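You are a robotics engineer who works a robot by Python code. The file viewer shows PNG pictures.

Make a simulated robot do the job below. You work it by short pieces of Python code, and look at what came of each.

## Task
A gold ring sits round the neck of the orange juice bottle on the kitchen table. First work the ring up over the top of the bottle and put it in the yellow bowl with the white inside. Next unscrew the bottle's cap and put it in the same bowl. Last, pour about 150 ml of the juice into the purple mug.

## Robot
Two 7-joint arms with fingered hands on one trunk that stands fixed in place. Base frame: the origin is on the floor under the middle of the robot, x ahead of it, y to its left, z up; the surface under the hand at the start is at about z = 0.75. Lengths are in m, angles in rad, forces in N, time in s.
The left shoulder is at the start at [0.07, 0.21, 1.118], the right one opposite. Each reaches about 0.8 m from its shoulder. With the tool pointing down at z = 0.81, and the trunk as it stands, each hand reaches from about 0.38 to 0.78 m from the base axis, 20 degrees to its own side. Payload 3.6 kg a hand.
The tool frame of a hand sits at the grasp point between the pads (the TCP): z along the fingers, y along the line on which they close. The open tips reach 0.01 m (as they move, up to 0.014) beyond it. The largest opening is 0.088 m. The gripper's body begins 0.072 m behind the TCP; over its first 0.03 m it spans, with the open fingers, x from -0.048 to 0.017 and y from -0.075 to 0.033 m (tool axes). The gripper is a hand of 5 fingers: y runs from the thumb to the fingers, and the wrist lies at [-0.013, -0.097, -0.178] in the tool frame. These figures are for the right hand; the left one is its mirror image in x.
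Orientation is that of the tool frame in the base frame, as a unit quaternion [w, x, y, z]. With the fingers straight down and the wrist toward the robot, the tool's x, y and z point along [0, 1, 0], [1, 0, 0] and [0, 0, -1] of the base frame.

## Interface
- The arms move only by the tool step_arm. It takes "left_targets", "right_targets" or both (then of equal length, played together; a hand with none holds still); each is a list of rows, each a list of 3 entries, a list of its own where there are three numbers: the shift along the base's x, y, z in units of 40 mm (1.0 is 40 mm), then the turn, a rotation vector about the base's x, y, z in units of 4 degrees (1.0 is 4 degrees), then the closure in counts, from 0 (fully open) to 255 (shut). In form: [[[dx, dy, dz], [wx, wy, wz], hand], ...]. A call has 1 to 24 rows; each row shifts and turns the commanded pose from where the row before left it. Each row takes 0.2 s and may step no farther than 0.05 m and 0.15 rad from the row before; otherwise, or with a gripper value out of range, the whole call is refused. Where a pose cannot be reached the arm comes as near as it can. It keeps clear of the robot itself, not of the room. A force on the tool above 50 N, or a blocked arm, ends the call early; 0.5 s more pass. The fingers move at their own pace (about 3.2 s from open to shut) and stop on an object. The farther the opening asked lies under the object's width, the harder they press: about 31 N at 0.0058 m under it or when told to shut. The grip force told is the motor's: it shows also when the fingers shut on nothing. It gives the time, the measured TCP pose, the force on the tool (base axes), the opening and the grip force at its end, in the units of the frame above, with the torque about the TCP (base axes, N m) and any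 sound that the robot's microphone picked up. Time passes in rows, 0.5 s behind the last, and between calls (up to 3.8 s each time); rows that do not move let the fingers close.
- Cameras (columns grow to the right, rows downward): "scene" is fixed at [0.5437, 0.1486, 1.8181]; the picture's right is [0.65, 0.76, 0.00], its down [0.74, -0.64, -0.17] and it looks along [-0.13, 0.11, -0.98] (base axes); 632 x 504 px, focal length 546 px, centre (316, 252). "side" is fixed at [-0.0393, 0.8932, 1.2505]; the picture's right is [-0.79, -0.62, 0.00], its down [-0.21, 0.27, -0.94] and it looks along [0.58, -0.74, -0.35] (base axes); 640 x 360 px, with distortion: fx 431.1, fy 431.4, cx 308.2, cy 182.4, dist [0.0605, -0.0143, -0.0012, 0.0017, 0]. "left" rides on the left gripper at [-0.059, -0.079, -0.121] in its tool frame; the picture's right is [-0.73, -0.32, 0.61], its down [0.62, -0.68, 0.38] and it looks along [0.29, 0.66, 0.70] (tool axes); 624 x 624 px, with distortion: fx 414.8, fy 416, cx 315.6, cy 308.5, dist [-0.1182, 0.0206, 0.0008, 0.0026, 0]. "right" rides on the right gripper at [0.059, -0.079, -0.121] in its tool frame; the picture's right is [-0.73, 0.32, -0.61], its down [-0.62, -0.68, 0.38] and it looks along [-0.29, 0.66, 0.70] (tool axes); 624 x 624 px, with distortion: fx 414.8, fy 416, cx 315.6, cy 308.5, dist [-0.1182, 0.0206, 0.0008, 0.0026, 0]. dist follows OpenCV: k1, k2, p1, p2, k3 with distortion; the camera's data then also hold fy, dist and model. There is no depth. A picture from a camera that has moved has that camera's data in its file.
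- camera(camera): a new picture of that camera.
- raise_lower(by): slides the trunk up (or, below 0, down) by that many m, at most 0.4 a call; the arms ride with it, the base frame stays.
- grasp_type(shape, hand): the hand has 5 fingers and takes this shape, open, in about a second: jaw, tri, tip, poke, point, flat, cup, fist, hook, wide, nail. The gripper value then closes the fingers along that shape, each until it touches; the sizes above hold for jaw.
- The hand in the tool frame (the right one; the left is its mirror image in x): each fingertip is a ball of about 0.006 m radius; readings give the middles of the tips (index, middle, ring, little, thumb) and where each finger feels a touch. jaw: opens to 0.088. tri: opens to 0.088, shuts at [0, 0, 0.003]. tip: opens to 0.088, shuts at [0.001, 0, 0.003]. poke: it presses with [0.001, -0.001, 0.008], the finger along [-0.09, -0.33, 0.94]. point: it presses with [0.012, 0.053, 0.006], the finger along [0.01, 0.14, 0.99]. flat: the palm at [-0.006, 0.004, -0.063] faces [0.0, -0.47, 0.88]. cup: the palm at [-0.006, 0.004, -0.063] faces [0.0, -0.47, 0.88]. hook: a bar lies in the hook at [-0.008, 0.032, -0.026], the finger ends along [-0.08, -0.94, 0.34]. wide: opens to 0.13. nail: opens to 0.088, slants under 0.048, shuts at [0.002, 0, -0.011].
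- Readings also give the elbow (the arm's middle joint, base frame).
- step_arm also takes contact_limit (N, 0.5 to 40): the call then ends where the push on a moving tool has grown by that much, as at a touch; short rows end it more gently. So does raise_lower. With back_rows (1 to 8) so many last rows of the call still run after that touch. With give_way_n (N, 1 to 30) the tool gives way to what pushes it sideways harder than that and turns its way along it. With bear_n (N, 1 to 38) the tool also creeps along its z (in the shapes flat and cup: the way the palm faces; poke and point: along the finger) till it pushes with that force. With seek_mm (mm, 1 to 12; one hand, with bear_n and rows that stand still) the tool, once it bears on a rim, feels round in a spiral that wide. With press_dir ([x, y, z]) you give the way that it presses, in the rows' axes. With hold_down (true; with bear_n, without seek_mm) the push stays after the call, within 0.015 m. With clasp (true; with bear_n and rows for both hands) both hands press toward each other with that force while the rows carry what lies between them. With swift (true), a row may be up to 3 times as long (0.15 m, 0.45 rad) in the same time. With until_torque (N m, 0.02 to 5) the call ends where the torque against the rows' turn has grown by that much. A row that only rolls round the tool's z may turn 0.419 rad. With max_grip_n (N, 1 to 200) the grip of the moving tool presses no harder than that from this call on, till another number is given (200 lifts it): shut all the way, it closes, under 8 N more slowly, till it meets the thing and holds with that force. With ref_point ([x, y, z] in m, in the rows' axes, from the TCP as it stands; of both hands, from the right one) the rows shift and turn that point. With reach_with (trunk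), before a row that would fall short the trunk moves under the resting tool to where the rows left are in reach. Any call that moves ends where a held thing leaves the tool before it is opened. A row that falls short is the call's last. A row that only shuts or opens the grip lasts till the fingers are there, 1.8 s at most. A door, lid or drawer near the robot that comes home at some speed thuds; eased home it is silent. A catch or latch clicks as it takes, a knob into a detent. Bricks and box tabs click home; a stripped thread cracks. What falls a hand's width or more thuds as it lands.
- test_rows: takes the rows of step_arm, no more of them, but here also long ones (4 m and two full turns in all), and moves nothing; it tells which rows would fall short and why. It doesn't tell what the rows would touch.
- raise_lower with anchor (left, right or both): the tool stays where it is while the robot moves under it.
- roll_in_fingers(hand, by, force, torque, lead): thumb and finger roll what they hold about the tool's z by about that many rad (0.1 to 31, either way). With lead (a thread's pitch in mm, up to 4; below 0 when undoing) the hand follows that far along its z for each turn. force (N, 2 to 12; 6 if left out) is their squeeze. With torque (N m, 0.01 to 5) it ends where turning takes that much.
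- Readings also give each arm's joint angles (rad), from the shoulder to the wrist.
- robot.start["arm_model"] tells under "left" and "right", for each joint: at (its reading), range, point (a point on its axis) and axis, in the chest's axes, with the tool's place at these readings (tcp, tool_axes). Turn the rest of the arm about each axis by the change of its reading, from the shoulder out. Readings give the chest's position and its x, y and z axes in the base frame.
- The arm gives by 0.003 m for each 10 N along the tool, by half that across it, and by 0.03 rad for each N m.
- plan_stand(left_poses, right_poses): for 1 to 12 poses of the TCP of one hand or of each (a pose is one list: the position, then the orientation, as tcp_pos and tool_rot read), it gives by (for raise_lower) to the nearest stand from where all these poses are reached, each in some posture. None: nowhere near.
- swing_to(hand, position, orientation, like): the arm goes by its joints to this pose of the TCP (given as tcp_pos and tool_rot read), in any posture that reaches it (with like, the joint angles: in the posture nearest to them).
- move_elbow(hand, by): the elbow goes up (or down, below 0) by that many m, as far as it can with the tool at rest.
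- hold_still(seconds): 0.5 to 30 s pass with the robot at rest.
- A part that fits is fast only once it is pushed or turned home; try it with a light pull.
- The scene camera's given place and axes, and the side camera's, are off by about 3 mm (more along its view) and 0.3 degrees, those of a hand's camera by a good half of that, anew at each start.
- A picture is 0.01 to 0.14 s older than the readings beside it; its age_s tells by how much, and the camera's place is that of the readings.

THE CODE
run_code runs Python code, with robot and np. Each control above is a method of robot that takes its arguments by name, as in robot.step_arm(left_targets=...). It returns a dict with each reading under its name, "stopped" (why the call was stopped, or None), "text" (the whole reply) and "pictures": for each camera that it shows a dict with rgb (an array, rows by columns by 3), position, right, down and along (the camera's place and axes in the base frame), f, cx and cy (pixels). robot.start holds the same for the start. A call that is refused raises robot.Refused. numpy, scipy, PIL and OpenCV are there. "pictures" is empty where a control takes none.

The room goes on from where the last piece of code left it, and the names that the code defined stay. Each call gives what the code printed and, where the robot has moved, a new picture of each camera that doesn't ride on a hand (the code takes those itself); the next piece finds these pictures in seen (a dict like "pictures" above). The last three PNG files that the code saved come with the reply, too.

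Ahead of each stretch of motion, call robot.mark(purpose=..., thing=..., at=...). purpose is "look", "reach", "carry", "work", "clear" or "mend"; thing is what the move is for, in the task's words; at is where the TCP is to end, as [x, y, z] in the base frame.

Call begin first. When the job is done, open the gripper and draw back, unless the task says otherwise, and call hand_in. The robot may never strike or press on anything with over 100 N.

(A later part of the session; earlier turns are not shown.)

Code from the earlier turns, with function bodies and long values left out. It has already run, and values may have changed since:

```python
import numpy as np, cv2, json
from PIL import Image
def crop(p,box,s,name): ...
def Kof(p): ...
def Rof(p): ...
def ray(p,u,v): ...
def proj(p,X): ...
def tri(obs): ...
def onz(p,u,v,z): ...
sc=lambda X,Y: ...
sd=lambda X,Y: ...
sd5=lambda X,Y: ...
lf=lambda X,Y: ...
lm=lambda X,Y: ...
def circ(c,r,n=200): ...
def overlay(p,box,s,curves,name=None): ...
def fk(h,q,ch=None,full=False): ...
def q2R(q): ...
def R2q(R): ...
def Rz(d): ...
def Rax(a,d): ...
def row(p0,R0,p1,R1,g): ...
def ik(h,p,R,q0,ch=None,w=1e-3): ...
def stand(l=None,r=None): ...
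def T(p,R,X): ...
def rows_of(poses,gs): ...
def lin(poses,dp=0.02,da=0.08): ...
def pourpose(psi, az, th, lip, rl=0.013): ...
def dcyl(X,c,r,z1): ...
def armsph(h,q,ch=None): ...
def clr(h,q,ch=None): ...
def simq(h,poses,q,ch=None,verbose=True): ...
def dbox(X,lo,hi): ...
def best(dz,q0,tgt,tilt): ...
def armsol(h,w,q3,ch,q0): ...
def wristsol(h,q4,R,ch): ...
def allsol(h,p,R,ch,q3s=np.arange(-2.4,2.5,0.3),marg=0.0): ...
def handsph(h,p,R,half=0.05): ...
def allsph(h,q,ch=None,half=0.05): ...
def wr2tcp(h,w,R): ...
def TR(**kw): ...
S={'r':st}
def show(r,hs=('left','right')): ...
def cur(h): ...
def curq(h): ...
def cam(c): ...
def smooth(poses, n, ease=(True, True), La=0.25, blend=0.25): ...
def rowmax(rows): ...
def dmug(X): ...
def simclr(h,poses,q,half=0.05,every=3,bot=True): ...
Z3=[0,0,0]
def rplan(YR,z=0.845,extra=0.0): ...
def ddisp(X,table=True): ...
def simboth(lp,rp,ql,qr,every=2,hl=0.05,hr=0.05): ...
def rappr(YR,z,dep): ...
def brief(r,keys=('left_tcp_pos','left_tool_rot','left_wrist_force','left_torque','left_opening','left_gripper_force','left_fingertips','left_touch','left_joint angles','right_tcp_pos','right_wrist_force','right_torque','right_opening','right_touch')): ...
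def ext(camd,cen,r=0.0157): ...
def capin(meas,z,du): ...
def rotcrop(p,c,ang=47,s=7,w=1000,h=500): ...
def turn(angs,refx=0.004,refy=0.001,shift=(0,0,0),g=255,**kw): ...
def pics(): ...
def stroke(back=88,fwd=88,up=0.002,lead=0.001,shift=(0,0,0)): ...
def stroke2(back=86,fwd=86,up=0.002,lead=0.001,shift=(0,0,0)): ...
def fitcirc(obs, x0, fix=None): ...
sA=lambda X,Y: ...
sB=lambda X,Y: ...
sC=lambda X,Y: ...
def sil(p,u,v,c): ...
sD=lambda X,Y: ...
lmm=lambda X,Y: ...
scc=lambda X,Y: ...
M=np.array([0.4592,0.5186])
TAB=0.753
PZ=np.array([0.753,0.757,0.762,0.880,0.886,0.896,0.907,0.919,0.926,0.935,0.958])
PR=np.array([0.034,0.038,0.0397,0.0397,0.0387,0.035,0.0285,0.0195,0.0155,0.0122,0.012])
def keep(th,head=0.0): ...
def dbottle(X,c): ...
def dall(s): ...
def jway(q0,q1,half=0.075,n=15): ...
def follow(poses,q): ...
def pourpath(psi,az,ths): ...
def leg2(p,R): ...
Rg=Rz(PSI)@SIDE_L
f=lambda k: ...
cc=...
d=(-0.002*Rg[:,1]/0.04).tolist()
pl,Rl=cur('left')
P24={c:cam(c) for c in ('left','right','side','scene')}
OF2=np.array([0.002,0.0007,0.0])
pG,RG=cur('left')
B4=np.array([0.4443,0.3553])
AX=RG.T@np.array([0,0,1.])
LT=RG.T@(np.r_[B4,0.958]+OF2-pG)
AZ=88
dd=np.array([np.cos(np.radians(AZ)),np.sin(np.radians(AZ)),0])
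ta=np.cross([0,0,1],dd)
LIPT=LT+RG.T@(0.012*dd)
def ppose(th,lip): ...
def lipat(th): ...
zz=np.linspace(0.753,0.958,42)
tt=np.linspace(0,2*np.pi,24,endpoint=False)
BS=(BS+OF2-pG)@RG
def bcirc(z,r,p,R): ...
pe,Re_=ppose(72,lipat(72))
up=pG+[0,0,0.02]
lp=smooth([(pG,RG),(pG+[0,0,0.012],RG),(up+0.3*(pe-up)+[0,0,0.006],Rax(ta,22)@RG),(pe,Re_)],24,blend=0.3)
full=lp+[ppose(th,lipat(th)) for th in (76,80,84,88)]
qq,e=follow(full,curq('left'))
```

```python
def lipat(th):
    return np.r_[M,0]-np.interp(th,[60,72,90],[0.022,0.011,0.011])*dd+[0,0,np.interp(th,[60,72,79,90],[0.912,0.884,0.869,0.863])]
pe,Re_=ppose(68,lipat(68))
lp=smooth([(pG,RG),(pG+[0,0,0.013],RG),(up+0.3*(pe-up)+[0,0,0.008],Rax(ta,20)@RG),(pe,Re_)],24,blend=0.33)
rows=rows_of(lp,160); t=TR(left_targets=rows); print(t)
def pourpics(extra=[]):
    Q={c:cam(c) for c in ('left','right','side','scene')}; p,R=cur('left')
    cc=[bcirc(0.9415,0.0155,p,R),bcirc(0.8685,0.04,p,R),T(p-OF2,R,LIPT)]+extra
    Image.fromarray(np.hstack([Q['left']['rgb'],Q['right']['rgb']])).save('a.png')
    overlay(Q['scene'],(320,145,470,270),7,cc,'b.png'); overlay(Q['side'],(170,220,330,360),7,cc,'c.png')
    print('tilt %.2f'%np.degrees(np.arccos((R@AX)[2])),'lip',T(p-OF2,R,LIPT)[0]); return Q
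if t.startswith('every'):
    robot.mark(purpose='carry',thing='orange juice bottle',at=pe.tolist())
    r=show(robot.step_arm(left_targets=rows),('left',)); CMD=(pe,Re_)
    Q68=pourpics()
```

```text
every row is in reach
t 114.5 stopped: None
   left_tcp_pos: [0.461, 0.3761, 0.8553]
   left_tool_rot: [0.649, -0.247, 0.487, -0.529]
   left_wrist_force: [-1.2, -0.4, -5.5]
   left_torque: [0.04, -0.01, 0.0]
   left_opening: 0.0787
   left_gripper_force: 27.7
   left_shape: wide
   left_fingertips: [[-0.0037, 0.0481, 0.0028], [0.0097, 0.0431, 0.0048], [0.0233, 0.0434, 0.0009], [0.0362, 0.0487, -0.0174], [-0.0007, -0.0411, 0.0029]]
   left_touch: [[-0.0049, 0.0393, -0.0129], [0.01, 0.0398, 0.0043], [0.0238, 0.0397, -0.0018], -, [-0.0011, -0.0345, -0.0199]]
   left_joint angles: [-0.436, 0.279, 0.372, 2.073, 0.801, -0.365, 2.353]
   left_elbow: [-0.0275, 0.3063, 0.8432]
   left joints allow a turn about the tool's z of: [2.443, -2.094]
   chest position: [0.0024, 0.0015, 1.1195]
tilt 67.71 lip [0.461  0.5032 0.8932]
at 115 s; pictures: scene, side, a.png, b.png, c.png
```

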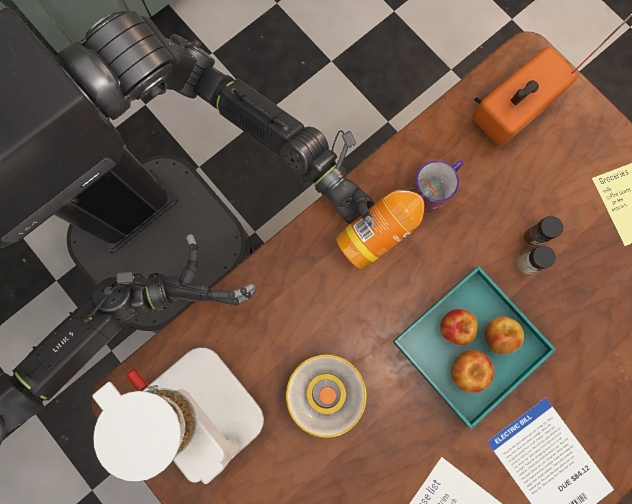

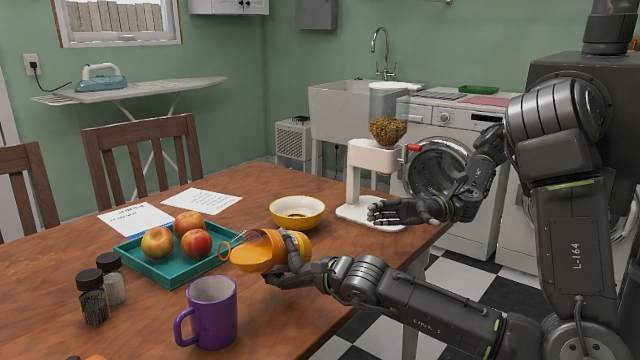

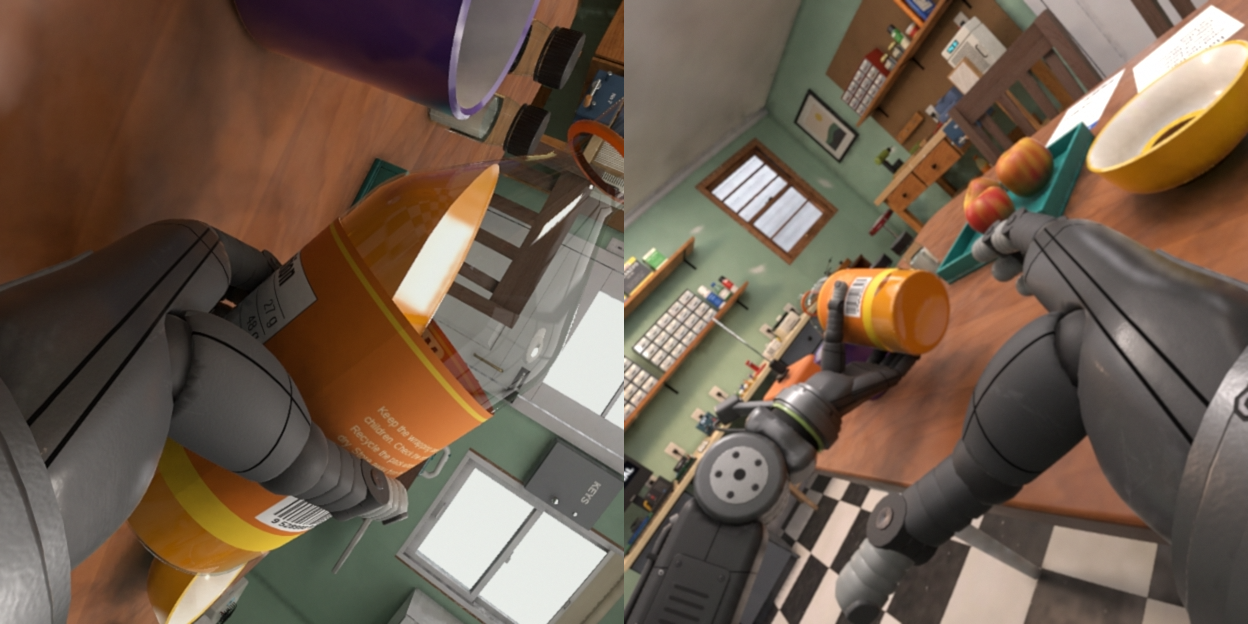

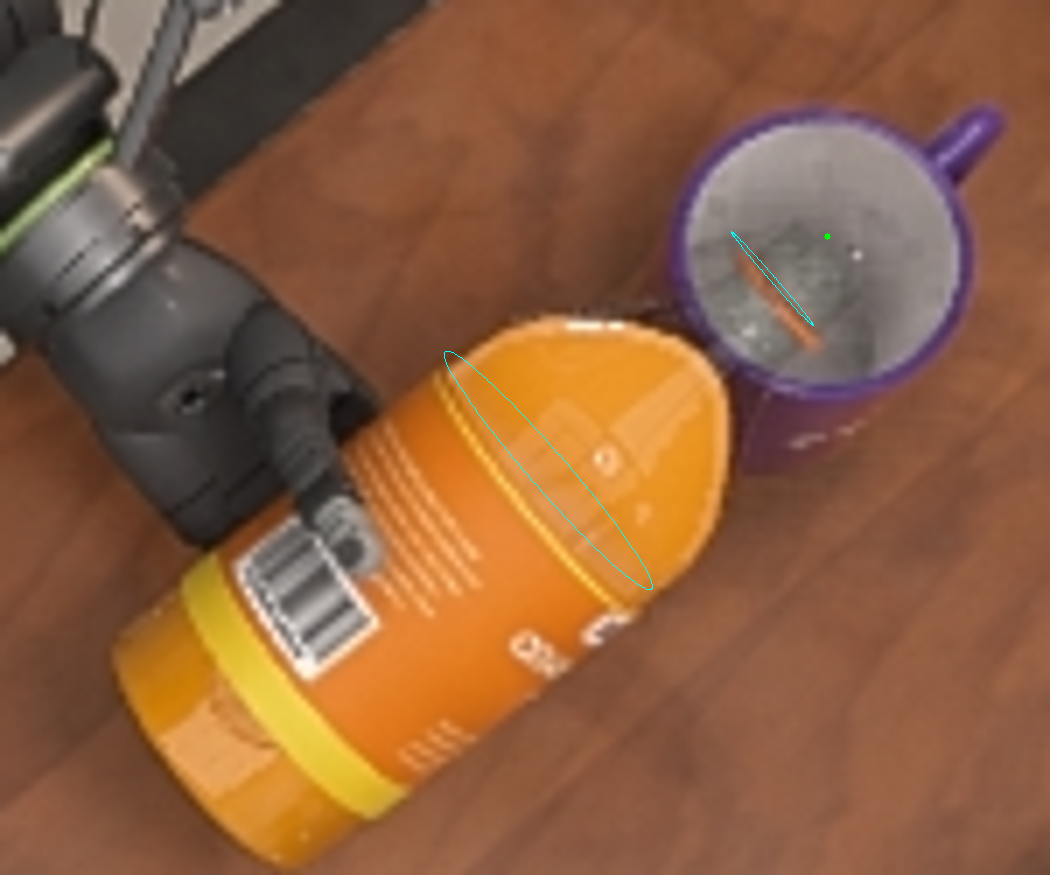

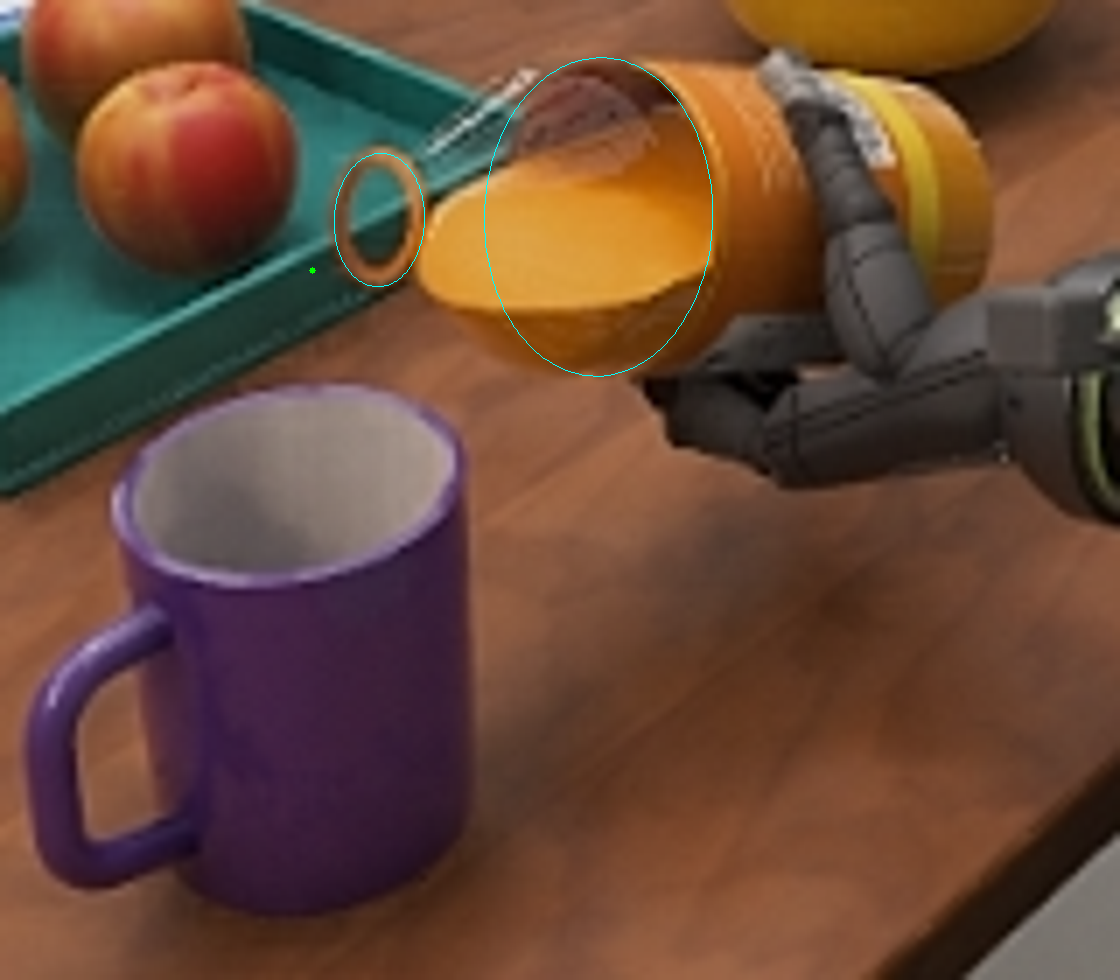

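```python
COR=np.array([-0.002,0.003,0.0])
def tilt(th0,th1,n,hold=0,ease=True):
    global CMD
    u=np.linspace(0,1,n+1)[1:]
    if ease: u=0.5*u+0.5*(1-np.cos(np.pi*u))/2
    poses=[CMD]+[ppose(th0+(th1-th0)*k,lipat(th0+(th1-th0)*k)+COR*(k if th0==68 else 1)) for k in u]
    poses+=[poses[-1]]*hold
    r=robot.step_arm(left_targets=rows_of(poses,160)); CMD=poses[-1]; S['r']=r
    print('t',r['time'],r['stopped'],r['left_wrist_force'],r.get('left_mean force'),[l for l in r['text'].split('\n') if not l.startswith(('left','right','time','chest','trunk'))]); return r
robot.mark(purpose='work',thing='orange juice bottle',at=ppose(85.6,lipat(85.6)+COR)[0].tolist())
r=tilt(68,77,8)
r=robot.hold_still(seconds=3); S['r']=r; print([l for l in r['text'].split('\n') if 'force' in l or 'torque' in l])
Q77=pourpics([circ([0.4594,0.5185,0.760],0.0358)])
```

```text
t 116.6 None [0.1, -0.2, -5.2] None []
['left_wrist_force: [0.0, 1.3, -5.1]', 'left_mean force: [-0.11, -0.08, -5.42]', 'left_torque: [0.0, -0.06, -0.02]', 'left_gripper_force: 28.3', 'right_wrist_force: [-0.9, -1.5, 0.1]', 'right_mean force: [-0.04, 0.04, -0.09]', 'right_torque: [0.02, 0.03, 0.04]', 'right_gripper_force: 0.1']
tilt 76.56 lip [0.4588 0.5097 0.8737]
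at 120 s; pictures: scene, side, a.png, b.png, c.png
```

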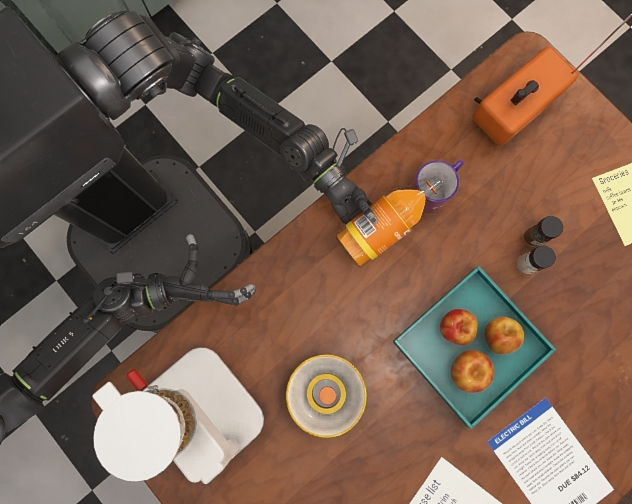

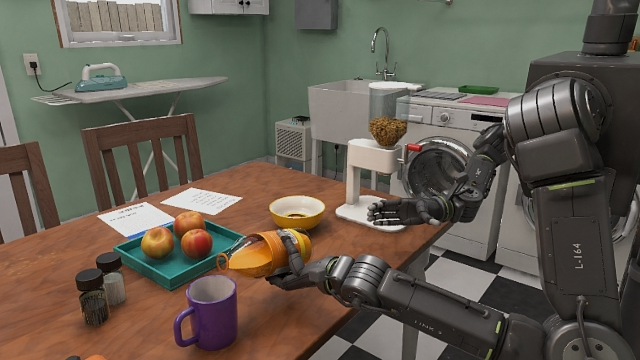

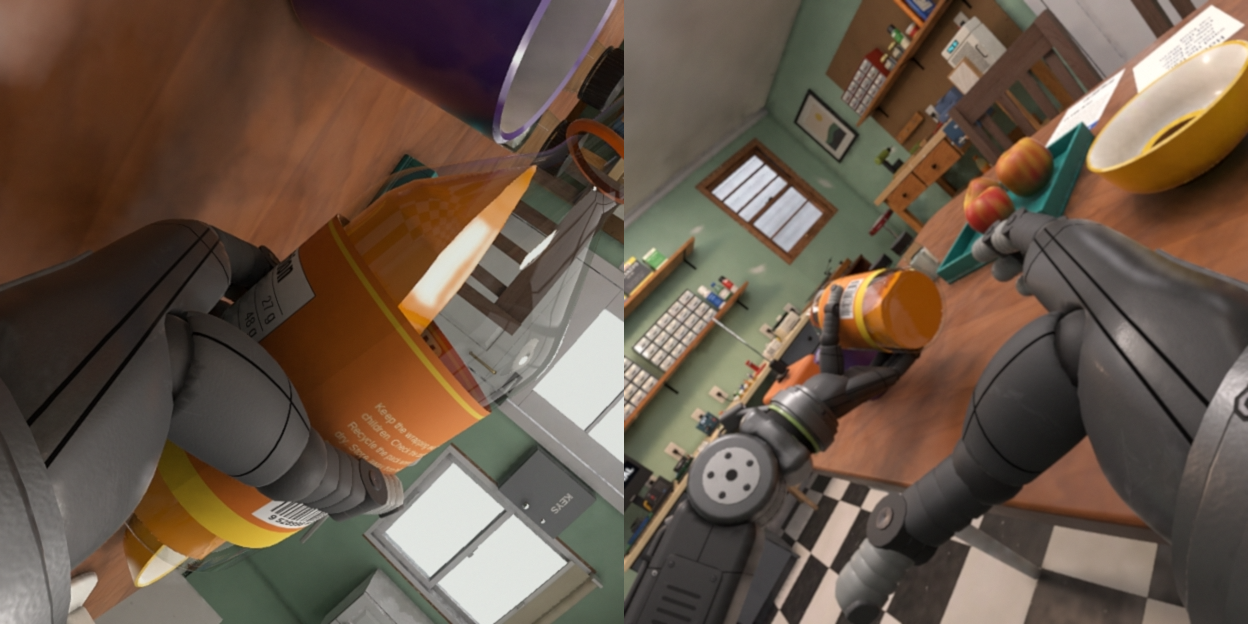

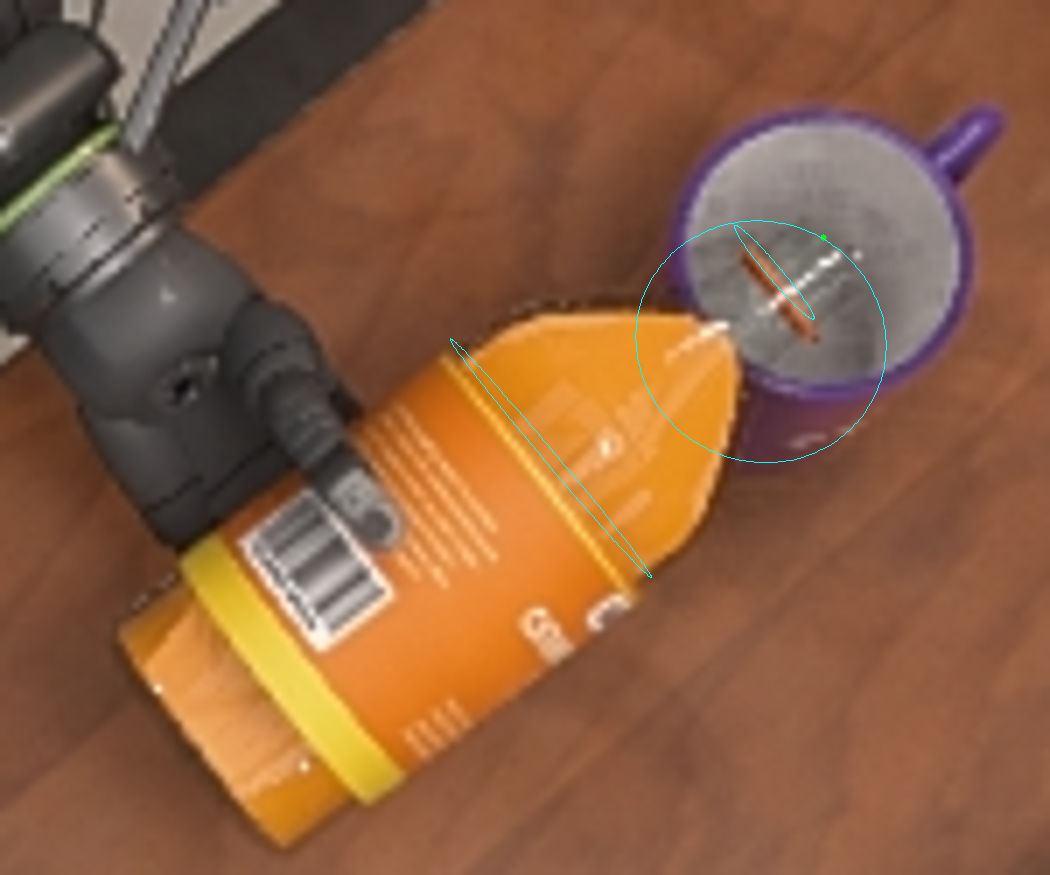

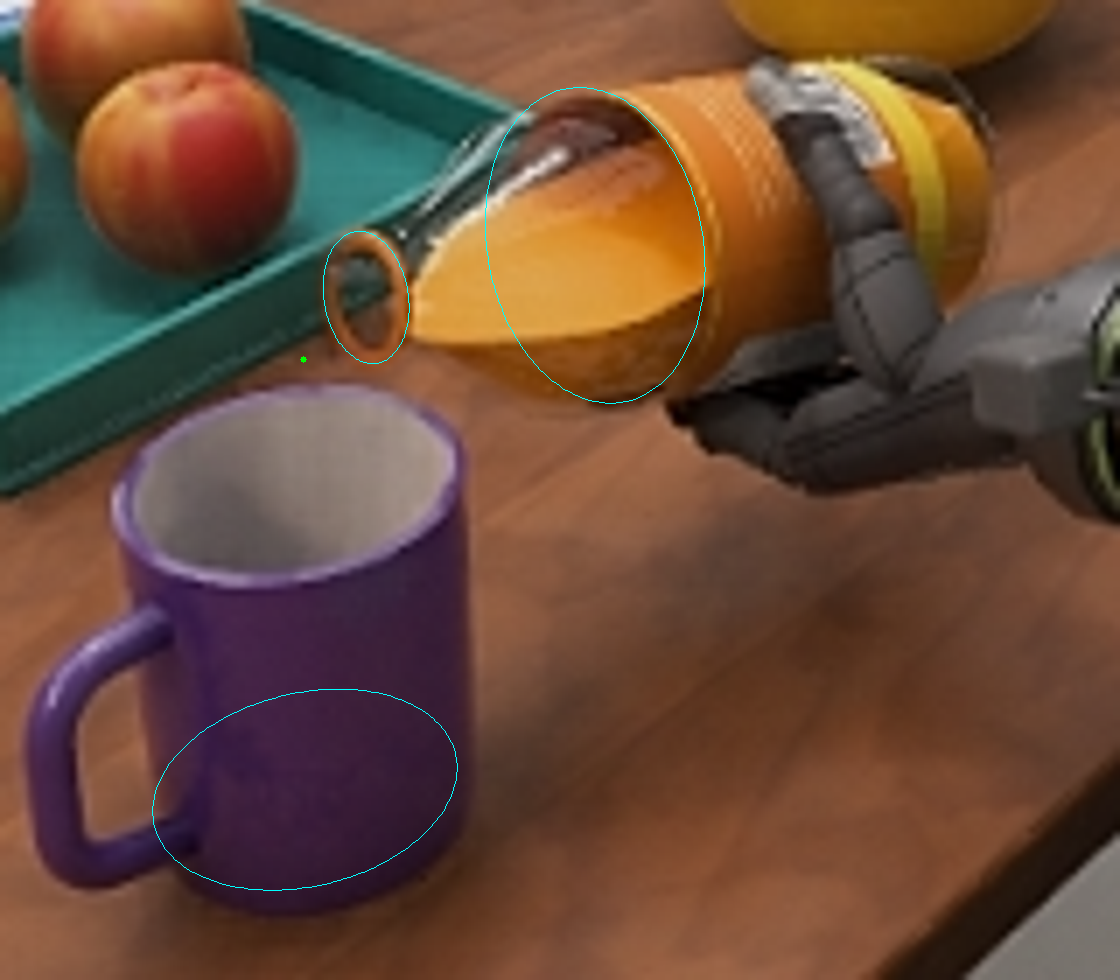

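```python
from scipy.ndimage import map_coordinates
MS=np.array([0.4594,0.5185]); RMI=0.0358
def level(p):
    im=p['rgb'].astype(float); sat=(im[...,0]-im[...,2])
    a0=np.arctan2(MS[1]-p['position'][1],MS[0]-p['position'][0]); zs=np.arange(0.725,0.835,0.001); out=[]
    for a in a0+np.radians(np.r_[-45:-19:5,20:46:5]):
        uv=proj(p,np.c_[np.full(len(zs),MS[0]+RMI*np.cos(a)),np.full(len(zs),MS[1]+RMI*np.sin(a)),zs])
        v=map_coordinates(sat,[uv[:,1],uv[:,0]],order=1); lo=np.median(v[-12:]); hi=np.median(v[:12])
        if hi-lo<35: continue
        th=(lo+hi)/2; i=np.where(v>th)[0].max()
        if i<len(zs)-1: out.append(zs[i]+0.001*(v[i]-th)/(v[i]-v[i+1]))
    return (float(np.mean(out)),float(np.std(out)),len(out)) if len(out)>3 else None
def ml(z,z0=0.759): return (z-z0)*np.pi*0.036**2*1e6
LOG=[]
def look():
    p=cam('scene'); L=level(p); LOG.append((S['r']['time'],p,cam('side'),L)); print('   level',L,None if L is None else round(ml(L[0]))); return 0 if L is None else ml(L[0])
look()
r=tilt(77,82,6); v=look()
r=tilt(82,84,5); v=look()
for i in range(2):
    if v>120: r=tilt(84,76,4); break
    r=robot.hold_still(seconds=1.5); S['r']=r; print(r['time'],r['left_mean force']); v=look()
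Q=pourpics()
Image.fromarray(np.hstack([overlay(x[1],(405,152,468,215),4,[]) for x in LOG[-5:]])).save('b.png')
```

```text
level None None
t 125.9 None [-1.1, 0.5, -5.2] None []
   level None None
t 127.6 None [0.8, -0.8, -4.5] None []
   level (0.7772339807476314, 0.020623243032694107, 10) 74
129.3 [-0.12, 0.34, -5.38]
   level (0.7862401249110551, 0.023352897276809732, 12) 111
131.1 [0.22, -0.03, -5.1]
   level (0.7727115138339893, 0.0128766167154836, 12) 56
tilt 83.44 lip [0.4594 0.5094 0.8678]
at 132 s; pictures: scene, side, a.png, c.png, b.png
```

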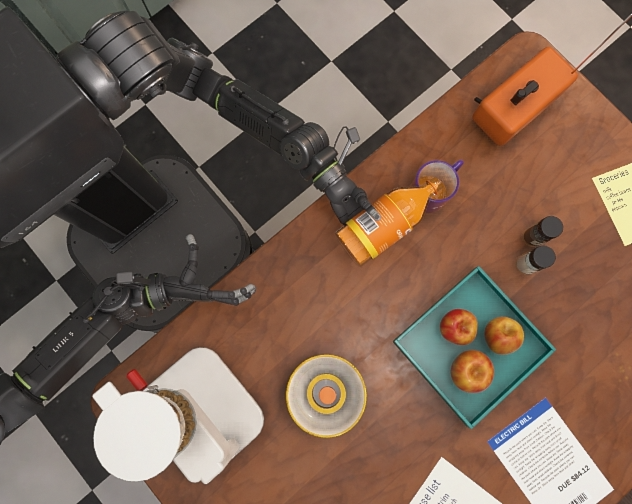

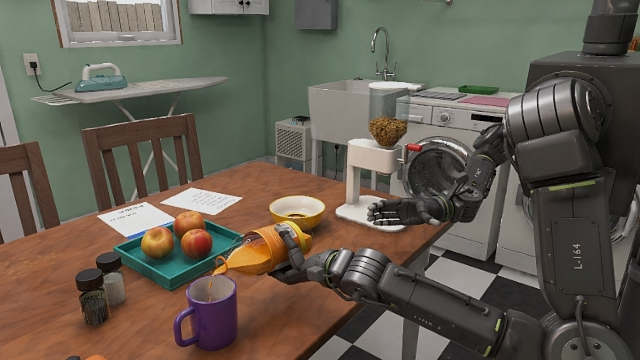

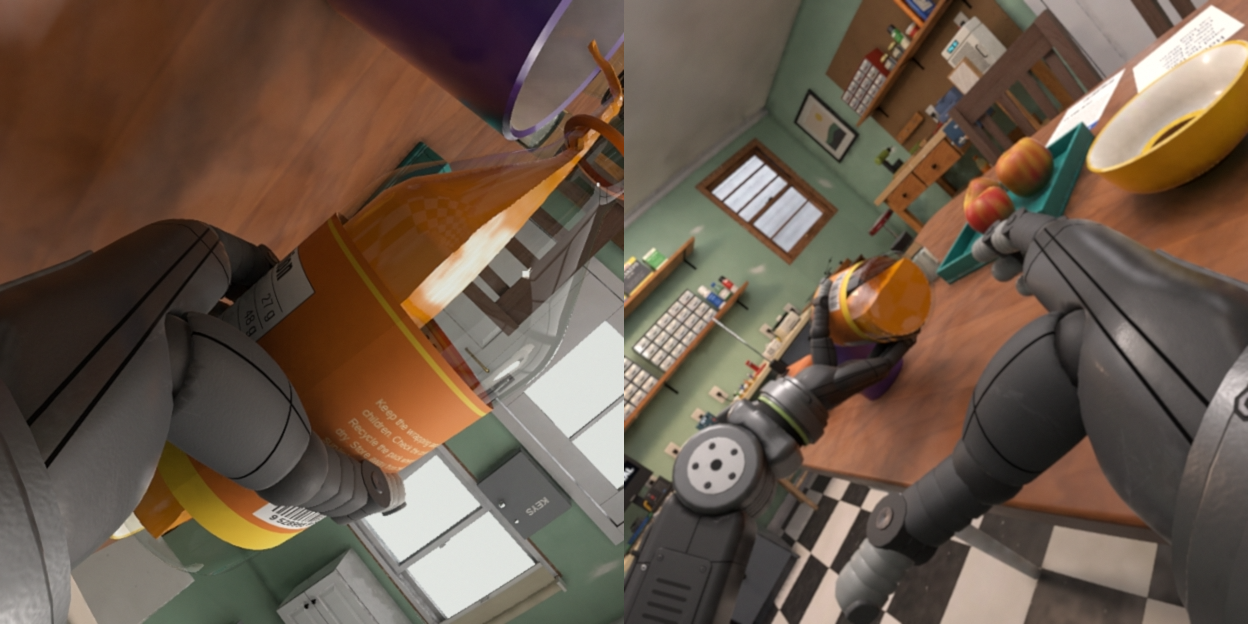

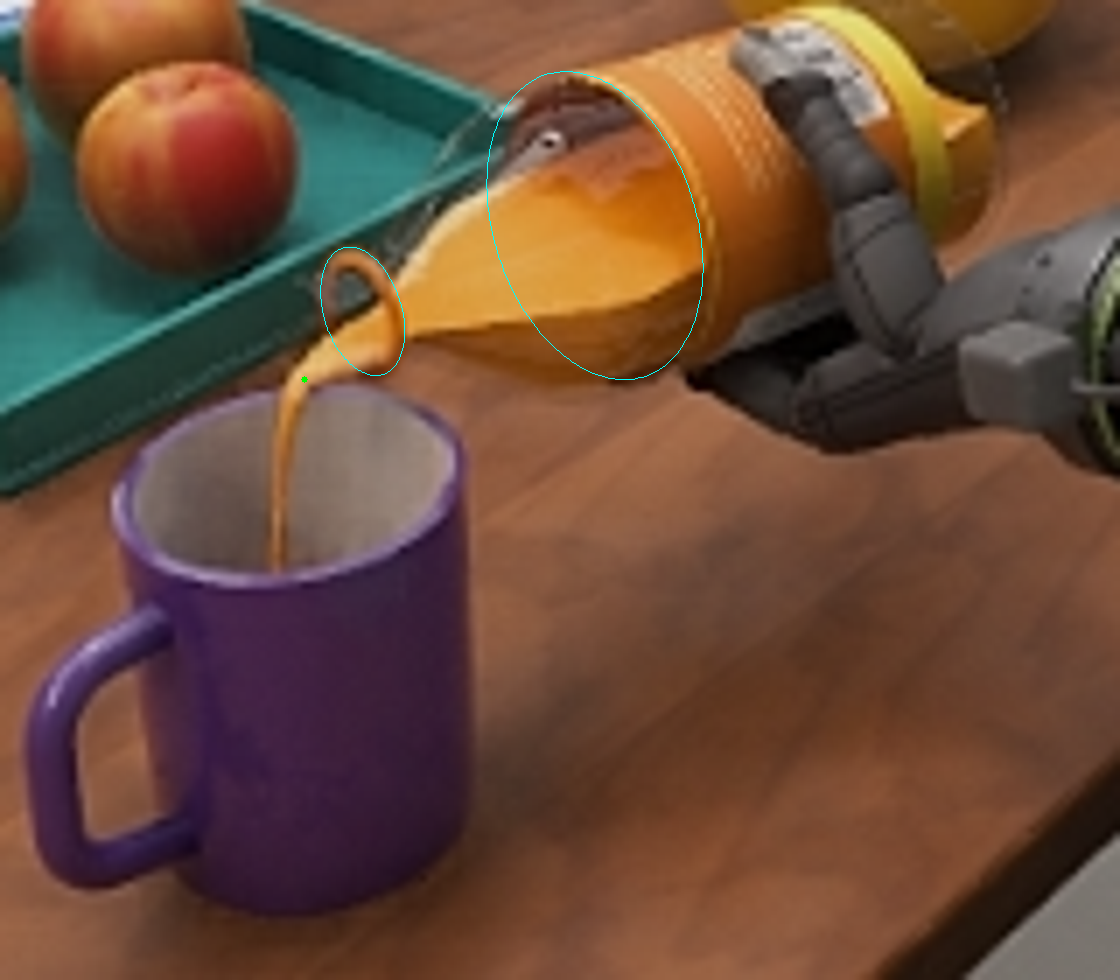

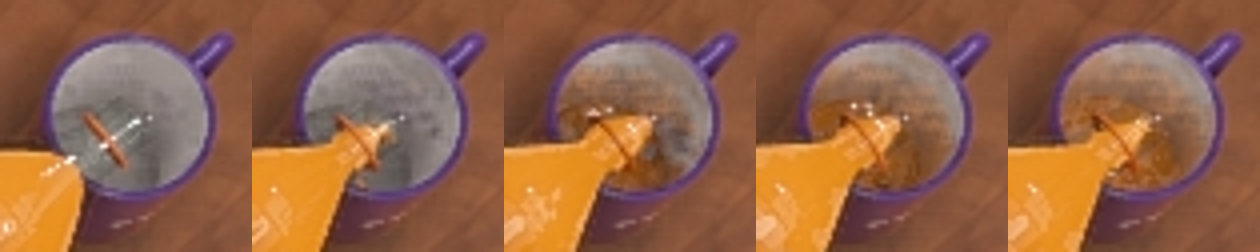

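```python
def prof(p):
    im=p['rgb'].astype(float)
    a0=np.arctan2(MS[1]-p['position'][1],MS[0]-p['position'][0]); zs=np.arange(0.725,0.835,0.001); V=[]
    for a in a0+np.radians(np.r_[-55:-24:3,25:56:3]):
        uv=proj(p,np.c_[np.full(len(zs),MS[0]+RMI*np.cos(a)),np.full(len(zs),MS[1]+RMI*np.sin(a)),zs])
        V.append(map_coordinates(im[...,2],[uv[:,1],uv[:,0]],order=3))
    return zs,np.mean(V,0)
from scipy.ndimage import gaussian_filter1d
def level(p):
    zs,v=prof(p); g=gaussian_filter1d(v,2.0,order=1); g[:12]=0; g[-14:]=0; i=int(np.argmax(g))
    w=np.maximum(g[max(i-9,0):i+10]-0.6*g[i],0); return (round(float(w@zs[max(i-9,0):i+10]/w.sum()),4),round(float(g[i]),2))
for x in LOG: print(x[0],level(x[1]))
v=look()
r=robot.hold_still(seconds=1.0); S['r']=r; print(r['time'],r['left_mean force']); v=look()
print(np.round(prof(LOG[-1][1])[1][::4]))
z=LOG[-1][3][0]
Image.fromarray(np.hstack([overlay(LOG[-1][1],(410,155,465,210),10,[]),overlay(LOG[-1][1],(410,155,465,210),10,[circ([*MS,z],RMI),circ([*MS,0.843],RMI)])])).save('b.png')
```

```text
119.7 (0.7472, 1.83)
125.9 (0.7476, 1.85)
127.6 (0.8108, 2.5)
129.3 (0.8136, 2.85)
131.1 (0.8151, 2.44)
   level (0.7734, 1.56) 59
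137.0 [-0.04, 0.12, -5.02]
   level (0.7741, 1.82) 61
[ 63.  63.  63.  60.  55.  53.  56.  62.  64.  57.  51.  52.  59.  66.  71.  73.  76.  80.  84.  88.  92.  96. 100. 104. 107. 111. 114. 120.]
at 137 s; pictures: scene, side, b.png
```

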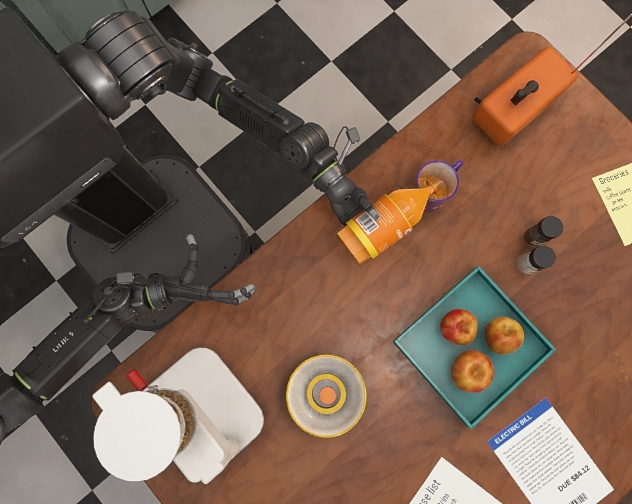

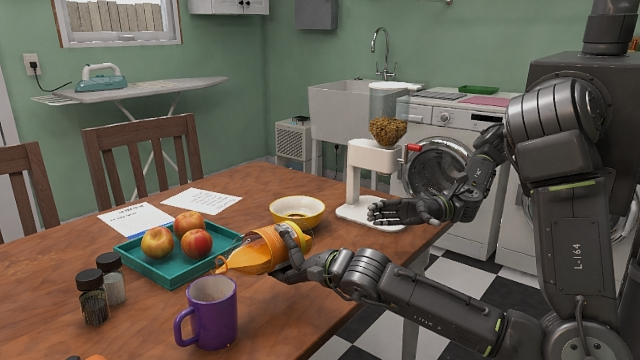

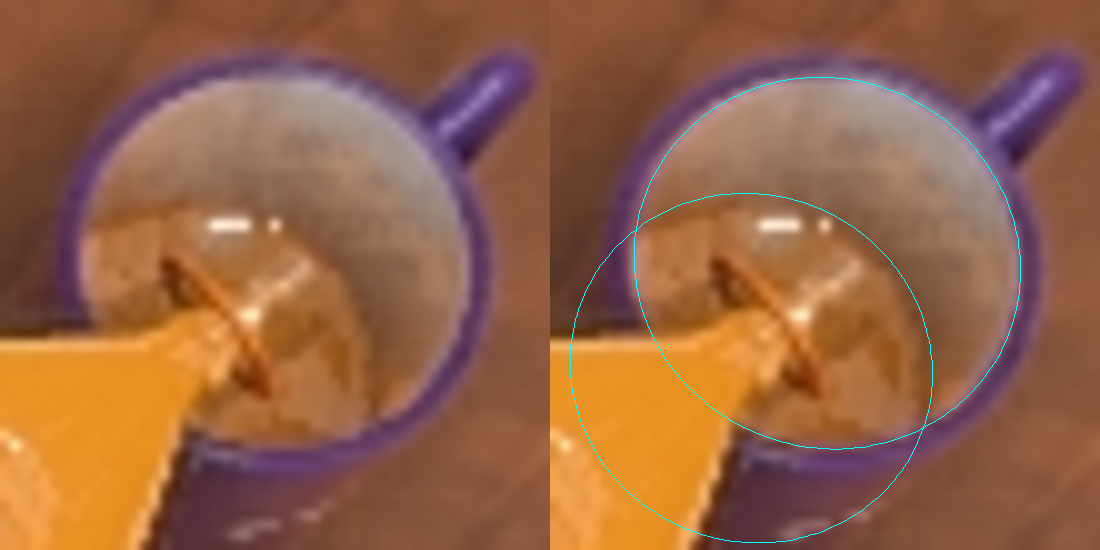

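```python
def prof(p):
    im=p['rgb'].astype(float); ch=im[...,0]-im[...,2]
    a0=np.arctan2(MS[1]-p['position'][1],MS[0]-p['position'][0]); zs=np.arange(0.725,0.835,0.001); V=[]
    for a in a0+np.radians(np.r_[-55:-18:3,19:56:3]):
        uv=proj(p,np.c_[np.full(len(zs),MS[0]+RMI*np.cos(a)),np.full(len(zs),MS[1]+RMI*np.sin(a)),zs])
        V.append(map_coordinates(ch,[uv[:,1],uv[:,0]],order=3))
    return zs,-np.mean(V,0)
for x in LOG: print(x[0],level(x[1]))
r=tilt(84,87,8); look()
for i in range(4):
    r=robot.hold_still(seconds=2); S['r']=r; w=(5.42+r['left_mean force'][2])/9.81/1.045*1000; print(r['time'],r['left_mean force'],round(w)); v=look()
    if w>160 and v>150: r=tilt(87,80,4); break
Q=pourpics()
z=LOG[-1][3][0]
Image.fromarray(np.hstack([overlay(LOG[-1][1],(410,155,465,210),10,[]),overlay(LOG[-1][1],(410,155,465,210),10,[circ([*MS,z],RMI),circ([*MS,0.843],RMI)])])).save('b.png')
```

```text
119.7 (0.7381, 0.66)
125.9 (0.738, 0.48)
127.6 (0.7558, 1.54)
129.3 (0.8138, 1.96)
131.1 (0.7621, 2.29)
131.1 (0.7677, 2.42)
137.0 (0.7694, 2.12)
t 143.0 None [-0.1, 0.0, -4.5] None []
   level (0.7746, 2.14) 64
145.4 [-0.03, 0.09, -4.68] 72
   level (0.7815, 2.96) 92
147.8 [-0.03, 0.01, -4.09] 130
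   level (0.7832, 3.17) 99
150.3 [0.17, -0.03, -4.32] 107
   level (0.7875, 3.88) 116
152.7 [-0.05, -0.01, -4.13] 126
   level (0.7904, 2.76) 128
tilt 86.42 lip [0.4594 0.5098 0.8655]
at 154 s; pictures: scene, side, a.png, c.png, b.png
```

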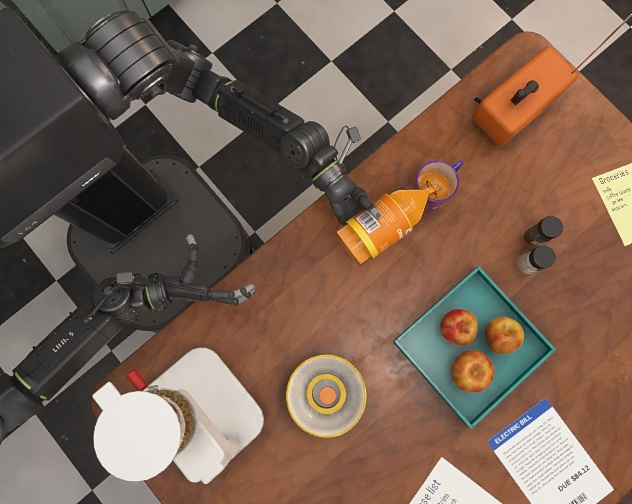

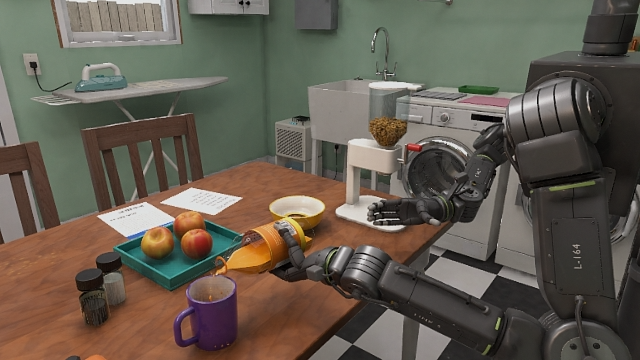

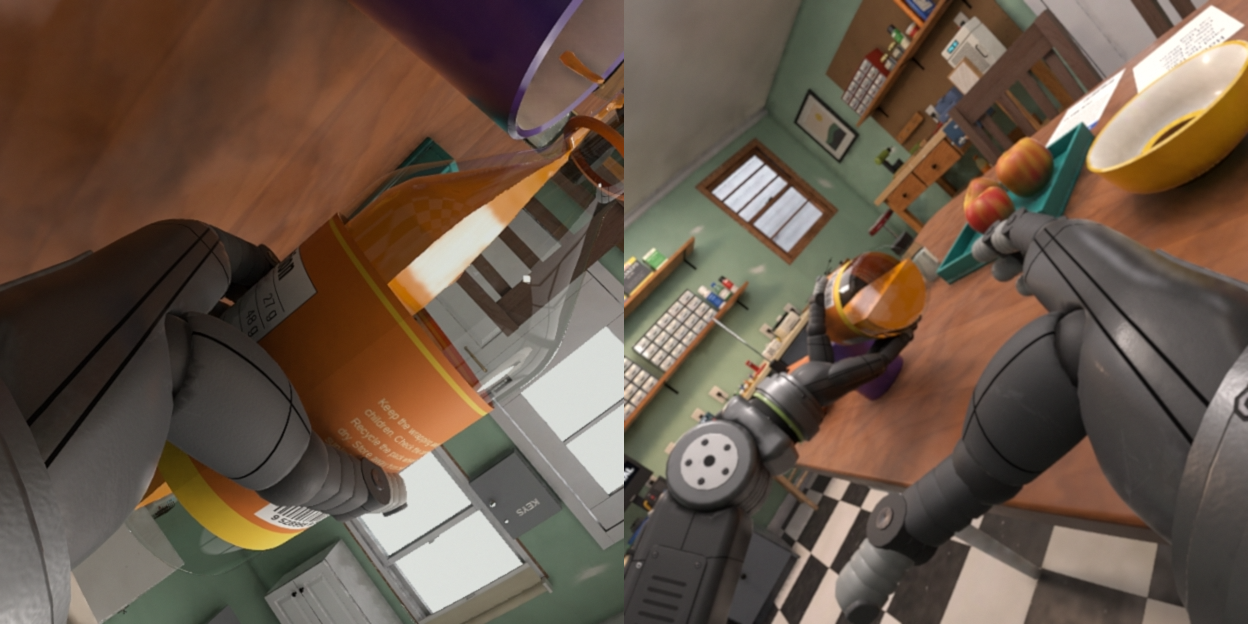

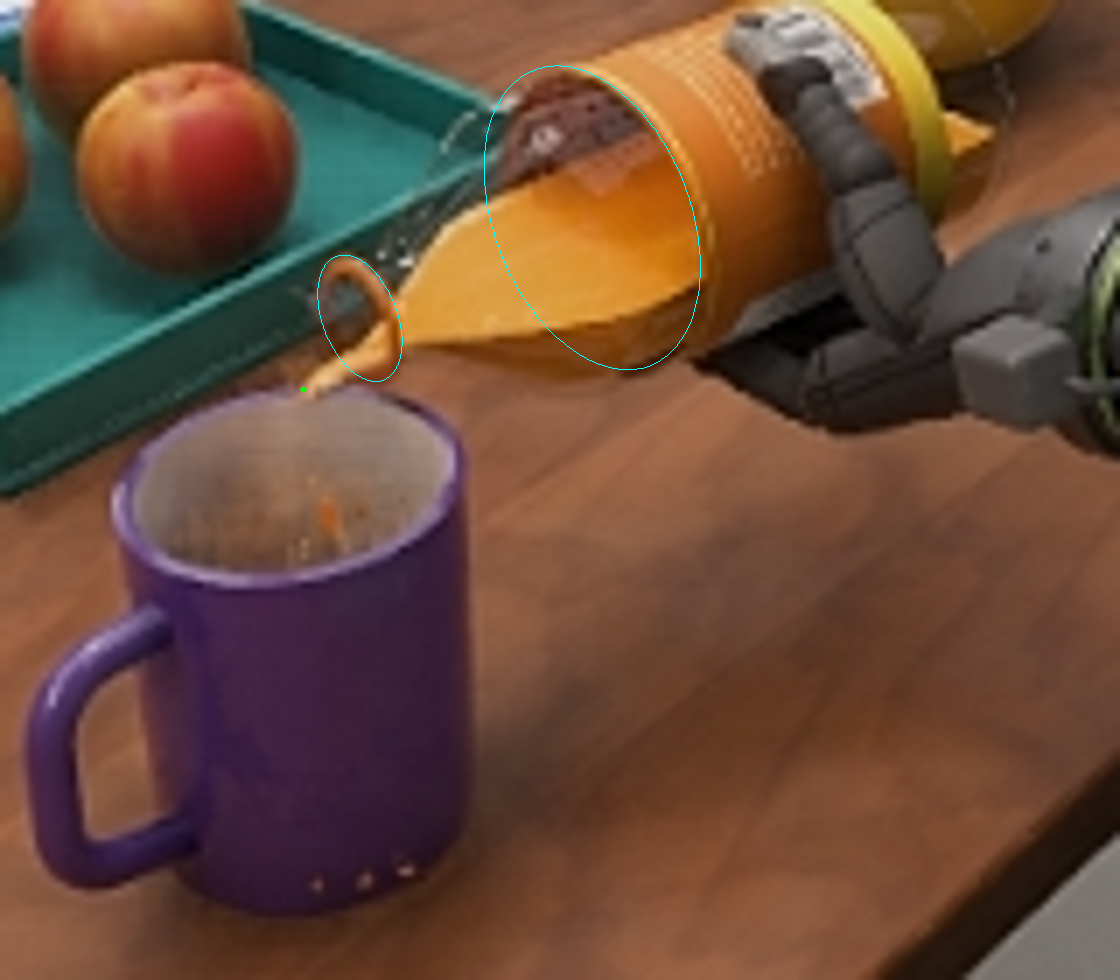

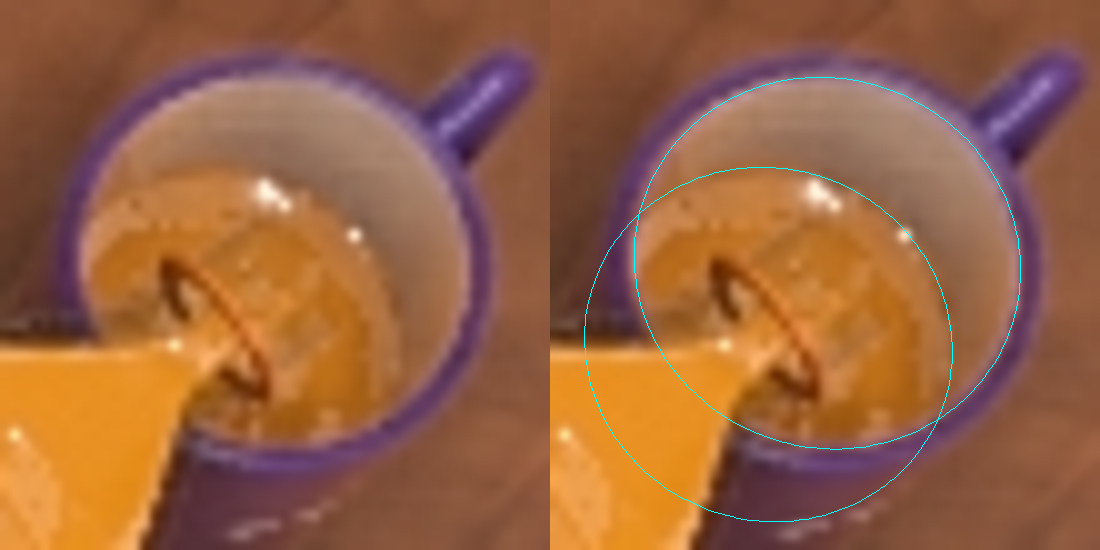

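```python
r=robot.hold_still(seconds=3); S['r']=r; w=(5.42+r['left_mean force'][2])/9.81/1.045*1000; print(r['time'],r['left_mean force'],round(w)); v=look()
Q=pourpics()
Image.fromarray(np.vstack([np.hstack([overlay(x[2],(170,255,260,360),4,[]) for x in LOG[-6:-3]]),np.hstack([overlay(x[2],(170,255,260,360),4,[]) for x in LOG[-3:]])])).save('b.png')
```

```text
160.4 [-0.1, -0.16, -3.95] 143
   level (0.7908, 3.95) 129
tilt 86.42 lip [0.4594 0.5098 0.8655]
at 161 s; pictures: scene, side, a.png, c.png, b.png
```

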